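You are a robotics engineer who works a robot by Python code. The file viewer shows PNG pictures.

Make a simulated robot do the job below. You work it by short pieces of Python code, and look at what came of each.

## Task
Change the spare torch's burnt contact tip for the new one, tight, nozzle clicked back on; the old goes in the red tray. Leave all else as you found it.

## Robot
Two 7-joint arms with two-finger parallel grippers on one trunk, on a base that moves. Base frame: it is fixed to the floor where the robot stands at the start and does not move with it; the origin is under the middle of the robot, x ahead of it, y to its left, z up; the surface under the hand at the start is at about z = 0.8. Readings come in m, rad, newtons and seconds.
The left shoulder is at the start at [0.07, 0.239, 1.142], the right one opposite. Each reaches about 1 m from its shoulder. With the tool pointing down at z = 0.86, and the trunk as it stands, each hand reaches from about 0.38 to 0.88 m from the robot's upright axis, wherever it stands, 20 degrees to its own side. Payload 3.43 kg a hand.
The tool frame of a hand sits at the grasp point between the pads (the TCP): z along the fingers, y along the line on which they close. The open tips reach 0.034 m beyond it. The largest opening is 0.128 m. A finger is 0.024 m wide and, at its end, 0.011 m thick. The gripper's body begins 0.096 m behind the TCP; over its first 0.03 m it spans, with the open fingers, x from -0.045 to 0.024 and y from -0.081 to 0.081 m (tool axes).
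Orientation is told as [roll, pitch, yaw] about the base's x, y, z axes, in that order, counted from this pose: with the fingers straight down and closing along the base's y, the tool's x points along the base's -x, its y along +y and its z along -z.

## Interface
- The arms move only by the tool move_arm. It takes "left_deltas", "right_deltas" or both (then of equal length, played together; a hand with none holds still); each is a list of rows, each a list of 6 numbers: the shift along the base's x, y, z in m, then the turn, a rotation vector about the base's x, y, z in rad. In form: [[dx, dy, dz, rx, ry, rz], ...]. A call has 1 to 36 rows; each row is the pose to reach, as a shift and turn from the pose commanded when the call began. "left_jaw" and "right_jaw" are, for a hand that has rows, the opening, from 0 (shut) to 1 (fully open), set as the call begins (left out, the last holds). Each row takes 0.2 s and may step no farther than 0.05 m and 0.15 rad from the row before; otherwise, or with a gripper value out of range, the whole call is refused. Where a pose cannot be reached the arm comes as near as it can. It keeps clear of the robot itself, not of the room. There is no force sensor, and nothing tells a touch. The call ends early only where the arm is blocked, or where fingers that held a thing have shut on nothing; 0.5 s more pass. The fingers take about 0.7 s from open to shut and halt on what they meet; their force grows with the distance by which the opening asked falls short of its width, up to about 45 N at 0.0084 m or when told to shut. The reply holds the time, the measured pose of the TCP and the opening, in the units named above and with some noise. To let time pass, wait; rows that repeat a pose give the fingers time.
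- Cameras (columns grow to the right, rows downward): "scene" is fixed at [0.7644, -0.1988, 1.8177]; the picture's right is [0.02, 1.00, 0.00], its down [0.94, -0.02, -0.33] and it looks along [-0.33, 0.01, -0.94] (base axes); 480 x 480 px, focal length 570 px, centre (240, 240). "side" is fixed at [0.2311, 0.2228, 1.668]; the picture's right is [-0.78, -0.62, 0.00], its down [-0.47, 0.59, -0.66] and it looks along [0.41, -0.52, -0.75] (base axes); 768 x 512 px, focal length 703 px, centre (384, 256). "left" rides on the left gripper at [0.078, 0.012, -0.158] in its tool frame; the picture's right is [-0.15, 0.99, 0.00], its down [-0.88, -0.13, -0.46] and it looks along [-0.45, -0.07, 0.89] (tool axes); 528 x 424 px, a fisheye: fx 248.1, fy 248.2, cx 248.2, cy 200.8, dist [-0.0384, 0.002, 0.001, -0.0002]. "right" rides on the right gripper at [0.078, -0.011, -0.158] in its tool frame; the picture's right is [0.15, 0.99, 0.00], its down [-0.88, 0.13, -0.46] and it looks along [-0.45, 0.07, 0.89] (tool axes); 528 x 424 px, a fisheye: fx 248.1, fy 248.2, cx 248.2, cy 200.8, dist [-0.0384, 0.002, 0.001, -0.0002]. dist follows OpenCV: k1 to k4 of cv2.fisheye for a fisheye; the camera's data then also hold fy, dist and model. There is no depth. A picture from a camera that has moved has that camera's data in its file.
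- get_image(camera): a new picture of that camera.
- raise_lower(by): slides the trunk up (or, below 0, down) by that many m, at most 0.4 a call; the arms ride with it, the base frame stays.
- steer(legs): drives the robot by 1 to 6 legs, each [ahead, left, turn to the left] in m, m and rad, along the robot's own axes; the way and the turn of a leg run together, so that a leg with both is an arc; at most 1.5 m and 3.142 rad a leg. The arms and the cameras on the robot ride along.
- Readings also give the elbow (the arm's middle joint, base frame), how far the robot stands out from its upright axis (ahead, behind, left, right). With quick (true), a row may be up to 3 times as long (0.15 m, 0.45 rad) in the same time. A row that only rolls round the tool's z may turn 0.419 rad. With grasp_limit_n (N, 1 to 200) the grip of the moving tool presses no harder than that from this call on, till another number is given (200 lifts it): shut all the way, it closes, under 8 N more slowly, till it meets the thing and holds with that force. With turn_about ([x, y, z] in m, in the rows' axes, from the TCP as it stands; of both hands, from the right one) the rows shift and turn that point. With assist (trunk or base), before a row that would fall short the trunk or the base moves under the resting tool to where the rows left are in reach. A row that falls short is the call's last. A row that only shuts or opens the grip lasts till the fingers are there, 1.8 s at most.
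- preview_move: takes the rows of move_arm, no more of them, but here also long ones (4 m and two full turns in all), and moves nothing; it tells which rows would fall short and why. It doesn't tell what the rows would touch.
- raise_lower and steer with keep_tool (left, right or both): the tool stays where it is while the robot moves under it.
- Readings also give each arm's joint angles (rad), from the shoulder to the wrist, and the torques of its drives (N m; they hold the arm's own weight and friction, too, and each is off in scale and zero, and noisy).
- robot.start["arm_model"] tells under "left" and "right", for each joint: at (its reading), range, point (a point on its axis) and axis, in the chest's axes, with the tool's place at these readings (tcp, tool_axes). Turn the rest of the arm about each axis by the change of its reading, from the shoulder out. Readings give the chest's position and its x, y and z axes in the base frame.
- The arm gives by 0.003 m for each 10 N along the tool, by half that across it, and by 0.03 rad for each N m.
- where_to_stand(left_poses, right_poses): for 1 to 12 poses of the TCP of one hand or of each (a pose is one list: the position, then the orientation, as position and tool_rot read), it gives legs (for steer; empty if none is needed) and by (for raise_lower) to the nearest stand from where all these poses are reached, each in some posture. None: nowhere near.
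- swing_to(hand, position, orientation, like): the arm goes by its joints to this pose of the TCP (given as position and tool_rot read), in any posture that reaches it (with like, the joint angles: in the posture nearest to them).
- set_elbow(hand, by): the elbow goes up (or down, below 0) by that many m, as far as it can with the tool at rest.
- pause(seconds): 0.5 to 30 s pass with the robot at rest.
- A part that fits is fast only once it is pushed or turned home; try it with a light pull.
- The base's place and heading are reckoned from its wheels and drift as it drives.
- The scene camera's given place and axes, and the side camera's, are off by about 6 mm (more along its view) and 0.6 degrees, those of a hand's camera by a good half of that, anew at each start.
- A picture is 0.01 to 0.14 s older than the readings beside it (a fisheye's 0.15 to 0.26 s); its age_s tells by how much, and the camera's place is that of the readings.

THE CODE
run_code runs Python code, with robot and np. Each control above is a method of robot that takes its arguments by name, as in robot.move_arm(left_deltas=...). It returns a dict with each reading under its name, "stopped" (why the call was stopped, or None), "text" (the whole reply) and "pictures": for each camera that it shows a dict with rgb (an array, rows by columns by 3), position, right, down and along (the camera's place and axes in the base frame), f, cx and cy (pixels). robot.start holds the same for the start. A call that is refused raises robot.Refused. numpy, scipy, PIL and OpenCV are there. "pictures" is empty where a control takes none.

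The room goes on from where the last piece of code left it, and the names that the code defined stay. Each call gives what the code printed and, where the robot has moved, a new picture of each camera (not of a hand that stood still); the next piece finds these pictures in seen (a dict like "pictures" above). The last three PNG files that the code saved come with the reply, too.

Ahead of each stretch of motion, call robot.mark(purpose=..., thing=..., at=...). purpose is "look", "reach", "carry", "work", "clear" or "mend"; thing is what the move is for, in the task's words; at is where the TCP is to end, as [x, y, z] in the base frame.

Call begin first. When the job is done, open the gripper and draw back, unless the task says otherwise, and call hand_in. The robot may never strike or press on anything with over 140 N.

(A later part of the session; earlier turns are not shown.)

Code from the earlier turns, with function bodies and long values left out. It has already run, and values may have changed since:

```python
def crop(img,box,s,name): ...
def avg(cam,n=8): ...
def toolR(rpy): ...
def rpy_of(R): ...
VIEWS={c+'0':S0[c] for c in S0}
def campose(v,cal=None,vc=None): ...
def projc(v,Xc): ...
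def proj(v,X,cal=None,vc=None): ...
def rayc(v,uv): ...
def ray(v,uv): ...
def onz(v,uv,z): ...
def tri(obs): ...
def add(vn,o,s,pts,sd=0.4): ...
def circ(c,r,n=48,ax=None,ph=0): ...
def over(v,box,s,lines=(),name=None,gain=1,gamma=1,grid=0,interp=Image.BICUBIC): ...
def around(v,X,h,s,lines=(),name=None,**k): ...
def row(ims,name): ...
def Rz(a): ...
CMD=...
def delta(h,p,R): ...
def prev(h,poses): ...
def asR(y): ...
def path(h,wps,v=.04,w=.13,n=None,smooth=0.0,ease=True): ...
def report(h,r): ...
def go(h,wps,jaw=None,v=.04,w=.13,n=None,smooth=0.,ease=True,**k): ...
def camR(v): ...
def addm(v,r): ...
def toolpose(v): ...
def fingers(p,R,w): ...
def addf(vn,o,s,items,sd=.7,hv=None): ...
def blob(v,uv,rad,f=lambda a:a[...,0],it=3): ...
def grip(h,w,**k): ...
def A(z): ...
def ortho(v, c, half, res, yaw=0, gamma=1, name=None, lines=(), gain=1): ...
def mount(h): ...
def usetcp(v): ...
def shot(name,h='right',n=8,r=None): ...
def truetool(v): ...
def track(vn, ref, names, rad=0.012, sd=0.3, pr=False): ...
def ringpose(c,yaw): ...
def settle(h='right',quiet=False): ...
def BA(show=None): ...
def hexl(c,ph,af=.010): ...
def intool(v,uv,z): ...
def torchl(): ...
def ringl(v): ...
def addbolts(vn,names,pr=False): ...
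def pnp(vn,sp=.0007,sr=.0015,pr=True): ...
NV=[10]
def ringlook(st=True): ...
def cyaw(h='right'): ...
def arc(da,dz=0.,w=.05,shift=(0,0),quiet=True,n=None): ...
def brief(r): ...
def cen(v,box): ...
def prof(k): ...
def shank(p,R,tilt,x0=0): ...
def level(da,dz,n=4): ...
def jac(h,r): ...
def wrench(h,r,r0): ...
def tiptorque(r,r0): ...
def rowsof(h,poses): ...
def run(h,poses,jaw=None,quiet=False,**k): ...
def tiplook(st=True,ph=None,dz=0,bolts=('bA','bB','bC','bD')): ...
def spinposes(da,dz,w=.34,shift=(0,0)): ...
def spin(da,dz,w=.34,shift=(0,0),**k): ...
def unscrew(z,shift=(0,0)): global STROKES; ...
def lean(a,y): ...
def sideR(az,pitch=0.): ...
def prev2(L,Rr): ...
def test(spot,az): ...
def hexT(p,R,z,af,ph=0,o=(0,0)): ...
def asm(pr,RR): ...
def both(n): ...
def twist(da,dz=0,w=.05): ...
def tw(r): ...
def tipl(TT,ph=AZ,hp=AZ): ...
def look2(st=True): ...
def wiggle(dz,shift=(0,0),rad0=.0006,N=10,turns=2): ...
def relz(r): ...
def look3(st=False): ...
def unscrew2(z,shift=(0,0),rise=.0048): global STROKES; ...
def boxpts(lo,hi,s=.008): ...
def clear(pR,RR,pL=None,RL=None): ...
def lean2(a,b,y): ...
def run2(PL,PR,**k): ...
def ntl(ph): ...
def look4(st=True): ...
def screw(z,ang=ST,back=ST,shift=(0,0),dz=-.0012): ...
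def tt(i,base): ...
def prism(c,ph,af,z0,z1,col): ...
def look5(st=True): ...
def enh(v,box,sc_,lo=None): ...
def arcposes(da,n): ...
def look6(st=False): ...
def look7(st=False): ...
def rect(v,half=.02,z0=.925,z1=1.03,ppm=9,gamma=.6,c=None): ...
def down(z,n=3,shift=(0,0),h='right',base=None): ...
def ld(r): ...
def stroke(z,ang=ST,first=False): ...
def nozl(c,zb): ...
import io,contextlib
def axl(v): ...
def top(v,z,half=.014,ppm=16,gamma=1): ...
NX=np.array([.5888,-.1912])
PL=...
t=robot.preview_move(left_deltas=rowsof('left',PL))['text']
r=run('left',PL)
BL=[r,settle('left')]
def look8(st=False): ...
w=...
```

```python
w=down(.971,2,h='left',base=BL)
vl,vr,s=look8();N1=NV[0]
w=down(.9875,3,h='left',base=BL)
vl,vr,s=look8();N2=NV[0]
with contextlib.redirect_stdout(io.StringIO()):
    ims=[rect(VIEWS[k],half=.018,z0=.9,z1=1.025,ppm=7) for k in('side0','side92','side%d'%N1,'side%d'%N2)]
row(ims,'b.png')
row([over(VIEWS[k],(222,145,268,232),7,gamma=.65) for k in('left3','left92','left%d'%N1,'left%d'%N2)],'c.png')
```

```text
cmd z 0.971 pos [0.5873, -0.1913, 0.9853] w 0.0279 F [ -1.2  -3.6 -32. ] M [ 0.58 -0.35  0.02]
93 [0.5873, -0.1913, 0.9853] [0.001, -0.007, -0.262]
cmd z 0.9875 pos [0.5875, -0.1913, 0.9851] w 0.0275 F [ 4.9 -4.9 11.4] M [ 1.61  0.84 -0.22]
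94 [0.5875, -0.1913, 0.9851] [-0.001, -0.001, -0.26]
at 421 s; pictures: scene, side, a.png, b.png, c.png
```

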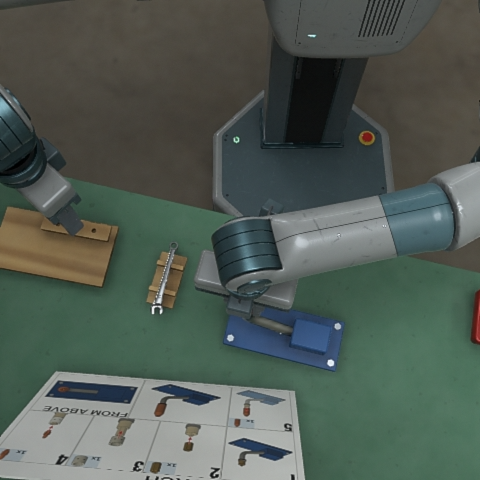

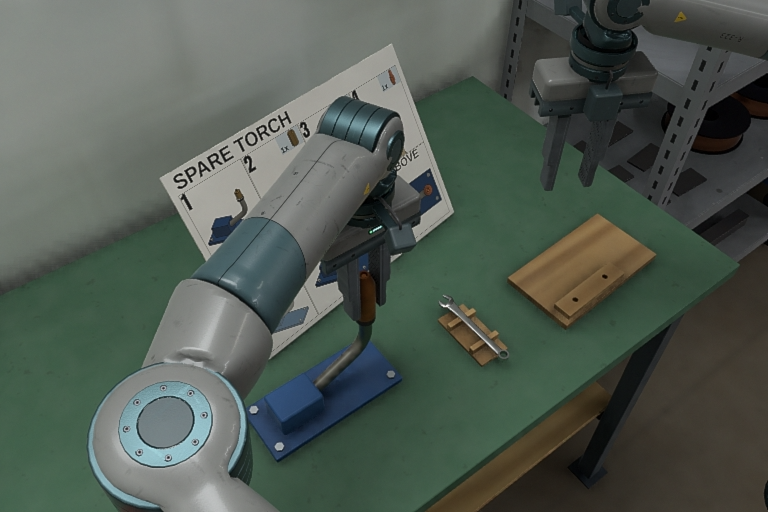

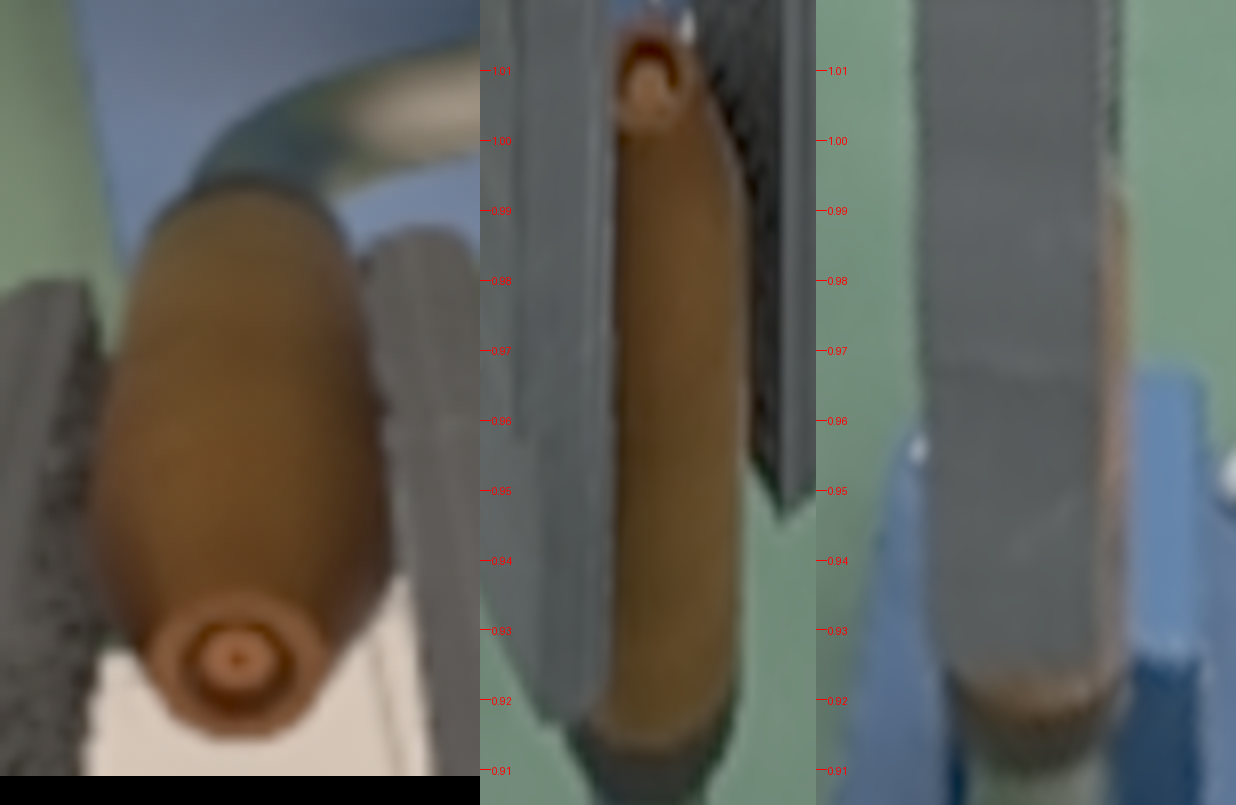

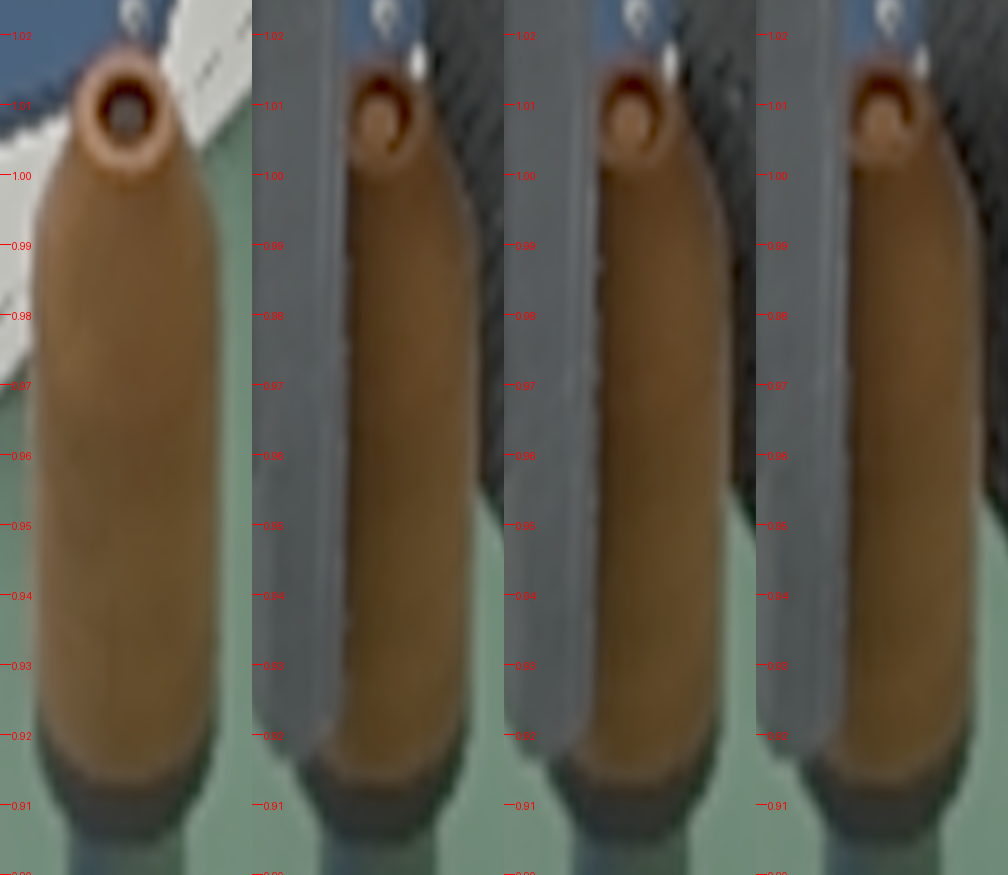

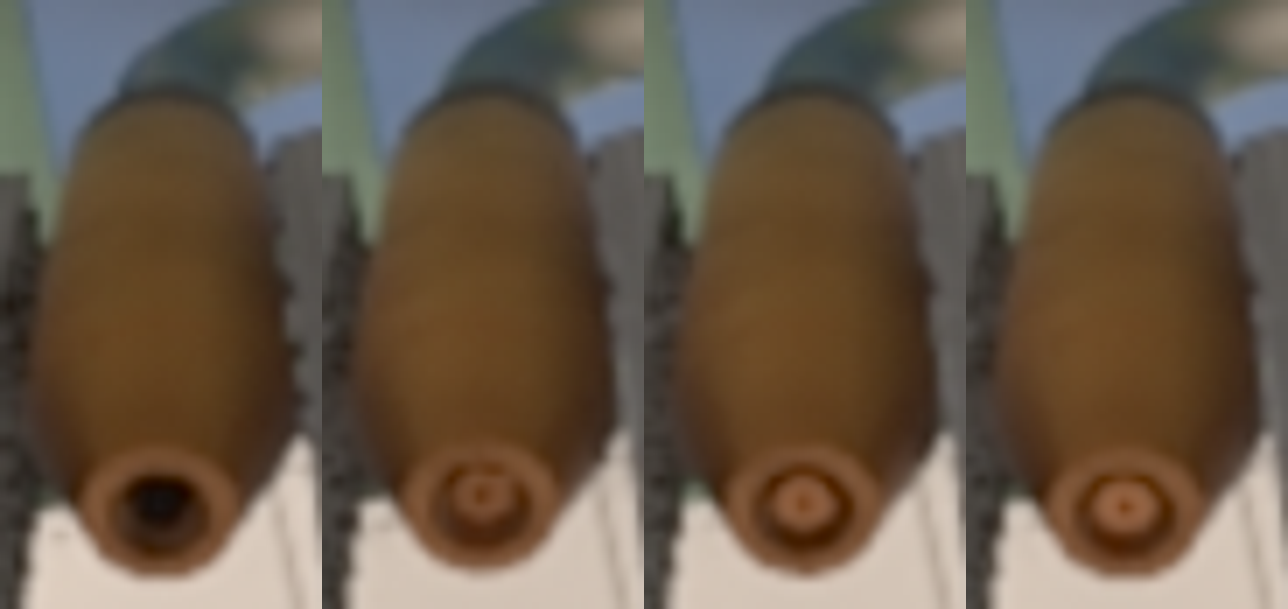

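```python
END=np.array([.52,.10,1.14])
robot.mark(purpose='clear',thing='nozzle',at=[float(x) for x in END])
p_,R_=CMD['left'];run('left',[(np.array([p_[0],p_[1],.9835]),R_)],quiet=True)
grip('left',.06,quiet=True)
r=go('left',[((p_[0],p_[1],1.085),-.26),(END,0.0)],v=.04,smooth=.6);settle('left',quiet=True)
n=NV[0]=NV[0]+1;vl=shot('left%d'%n,'left');vr=shot('right%d'%n);s=VIEWS['side%d'%n]=avg('side',10);sc=VIEWS['scene%d'%n]=avg('scene',8)
with contextlib.redirect_stdout(io.StringIO()):
    ims=[rect(v_,half=.02,z0=.895,z1=1.025,ppm=7) for v_ in(VIEWS['side0'],s,vl,vr)]
row(ims,'a.png')
row([over(VIEWS['side0'],(230,180,680,480),1.6),over(s,(230,180,680,480),1.6)],'b.png')
row([over(VIEWS['scene0'],(0,180,480,480),1.5),over(sc,(0,180,480,480),1.5)],'c.png')
```

```text
left t 424.7 stop None pos [0.518, 0.0993, 1.141] rot [0.001, -0.001, -0.002] err mm [-2.  -0.7  1. ] mrad [ 1. -1. -2.] w 0.0597 
   q [1.984, 0.506, -1.468, 1.84, -1.14, 1.756, -1.751] tau [33.63, -3.56, 8.5, -5.58, 0.21, 0.58, 0.2] chest [0.0044, -0.0028, 1.1418]
at 425 s; pictures: scene, left, side, a.png, b.png, c.png
```

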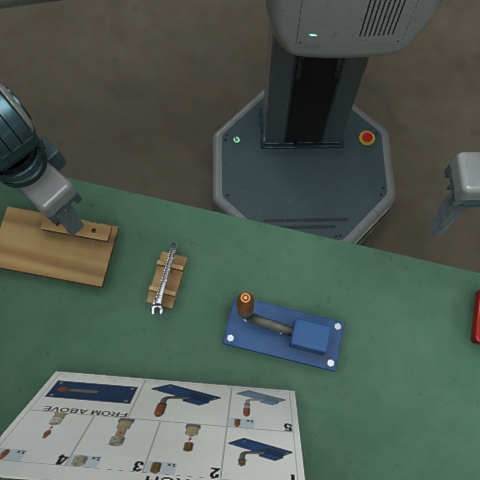

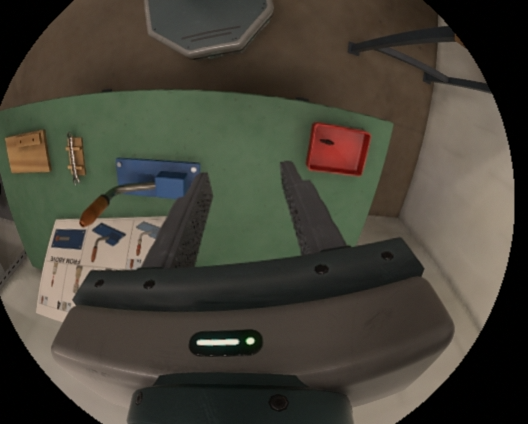

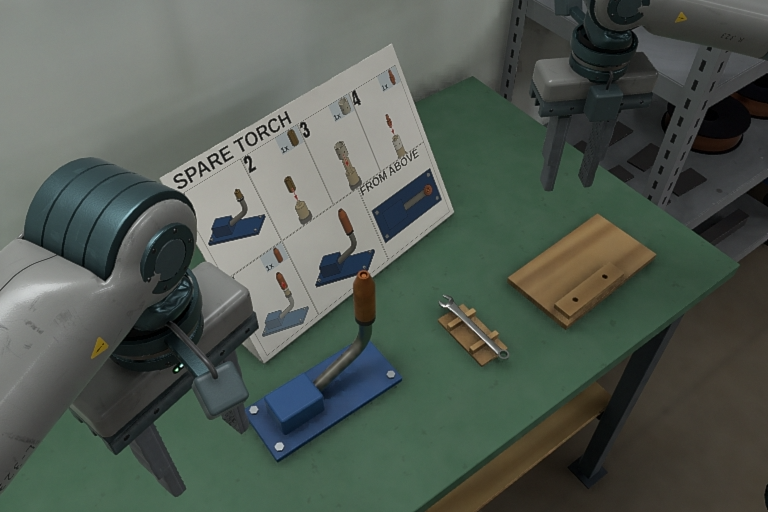

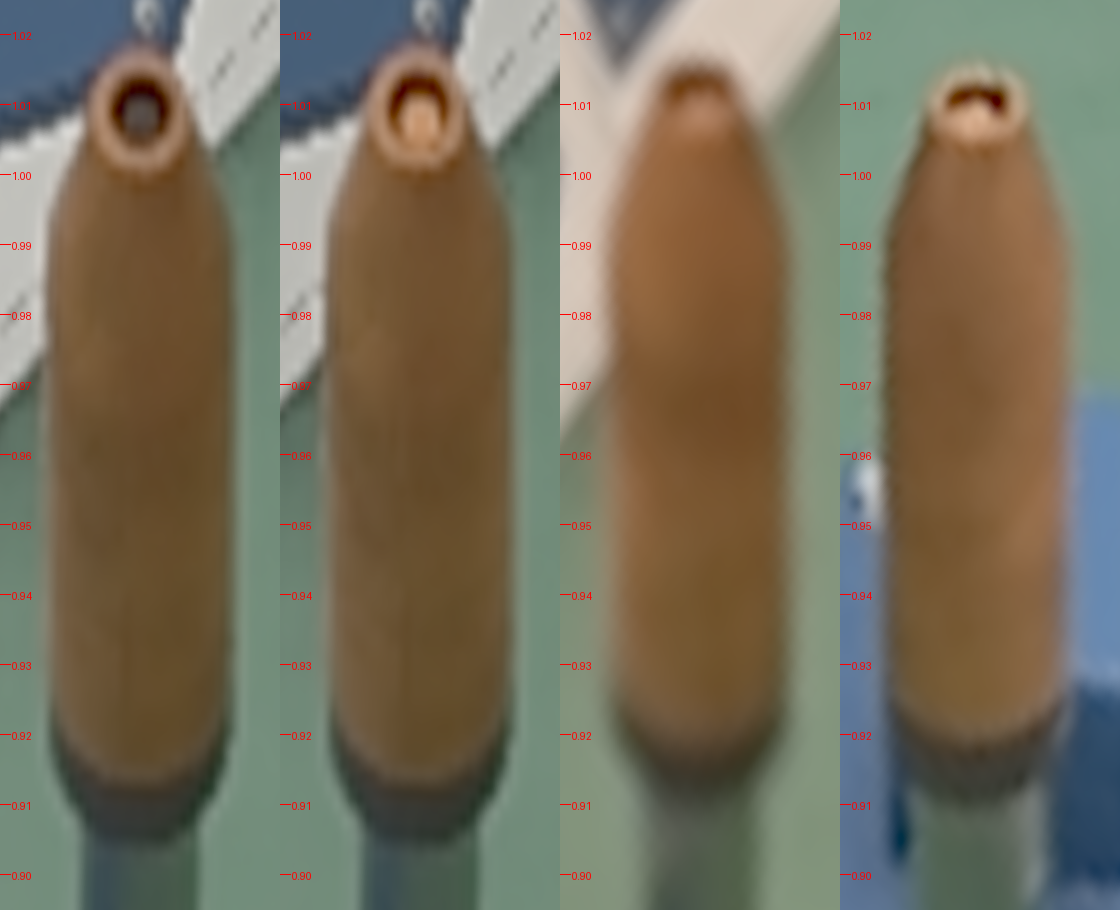

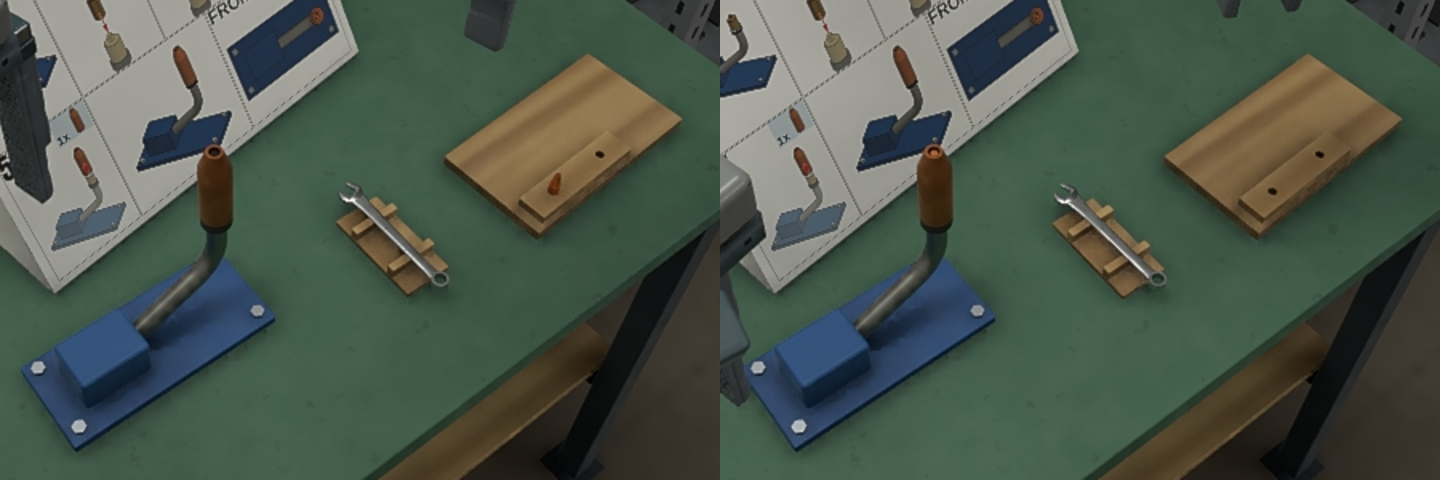

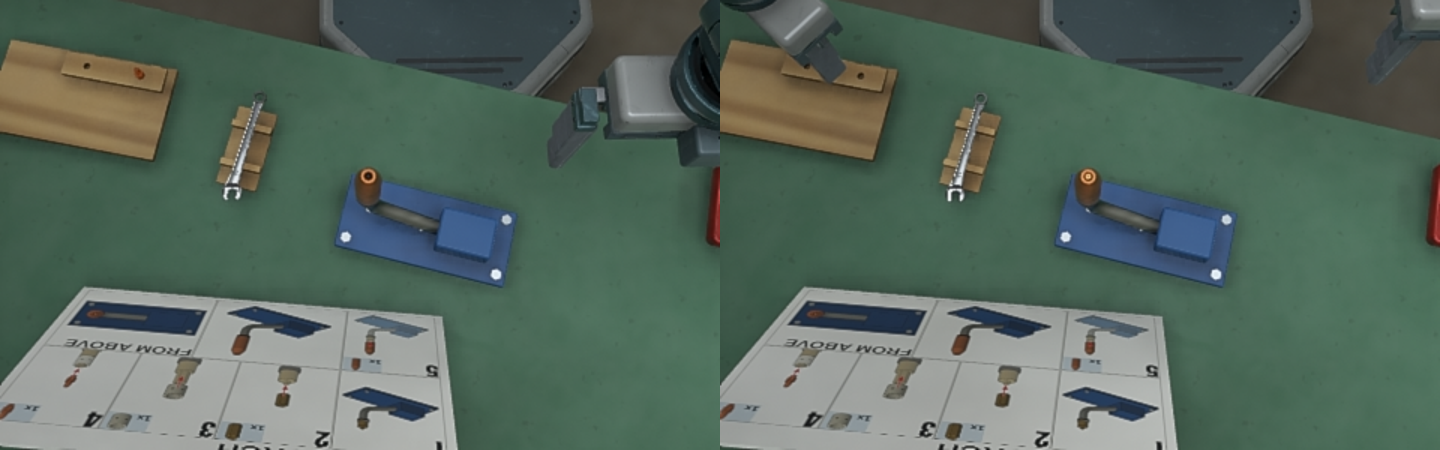

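Request:
hand_in()

```text
Handed in.
```

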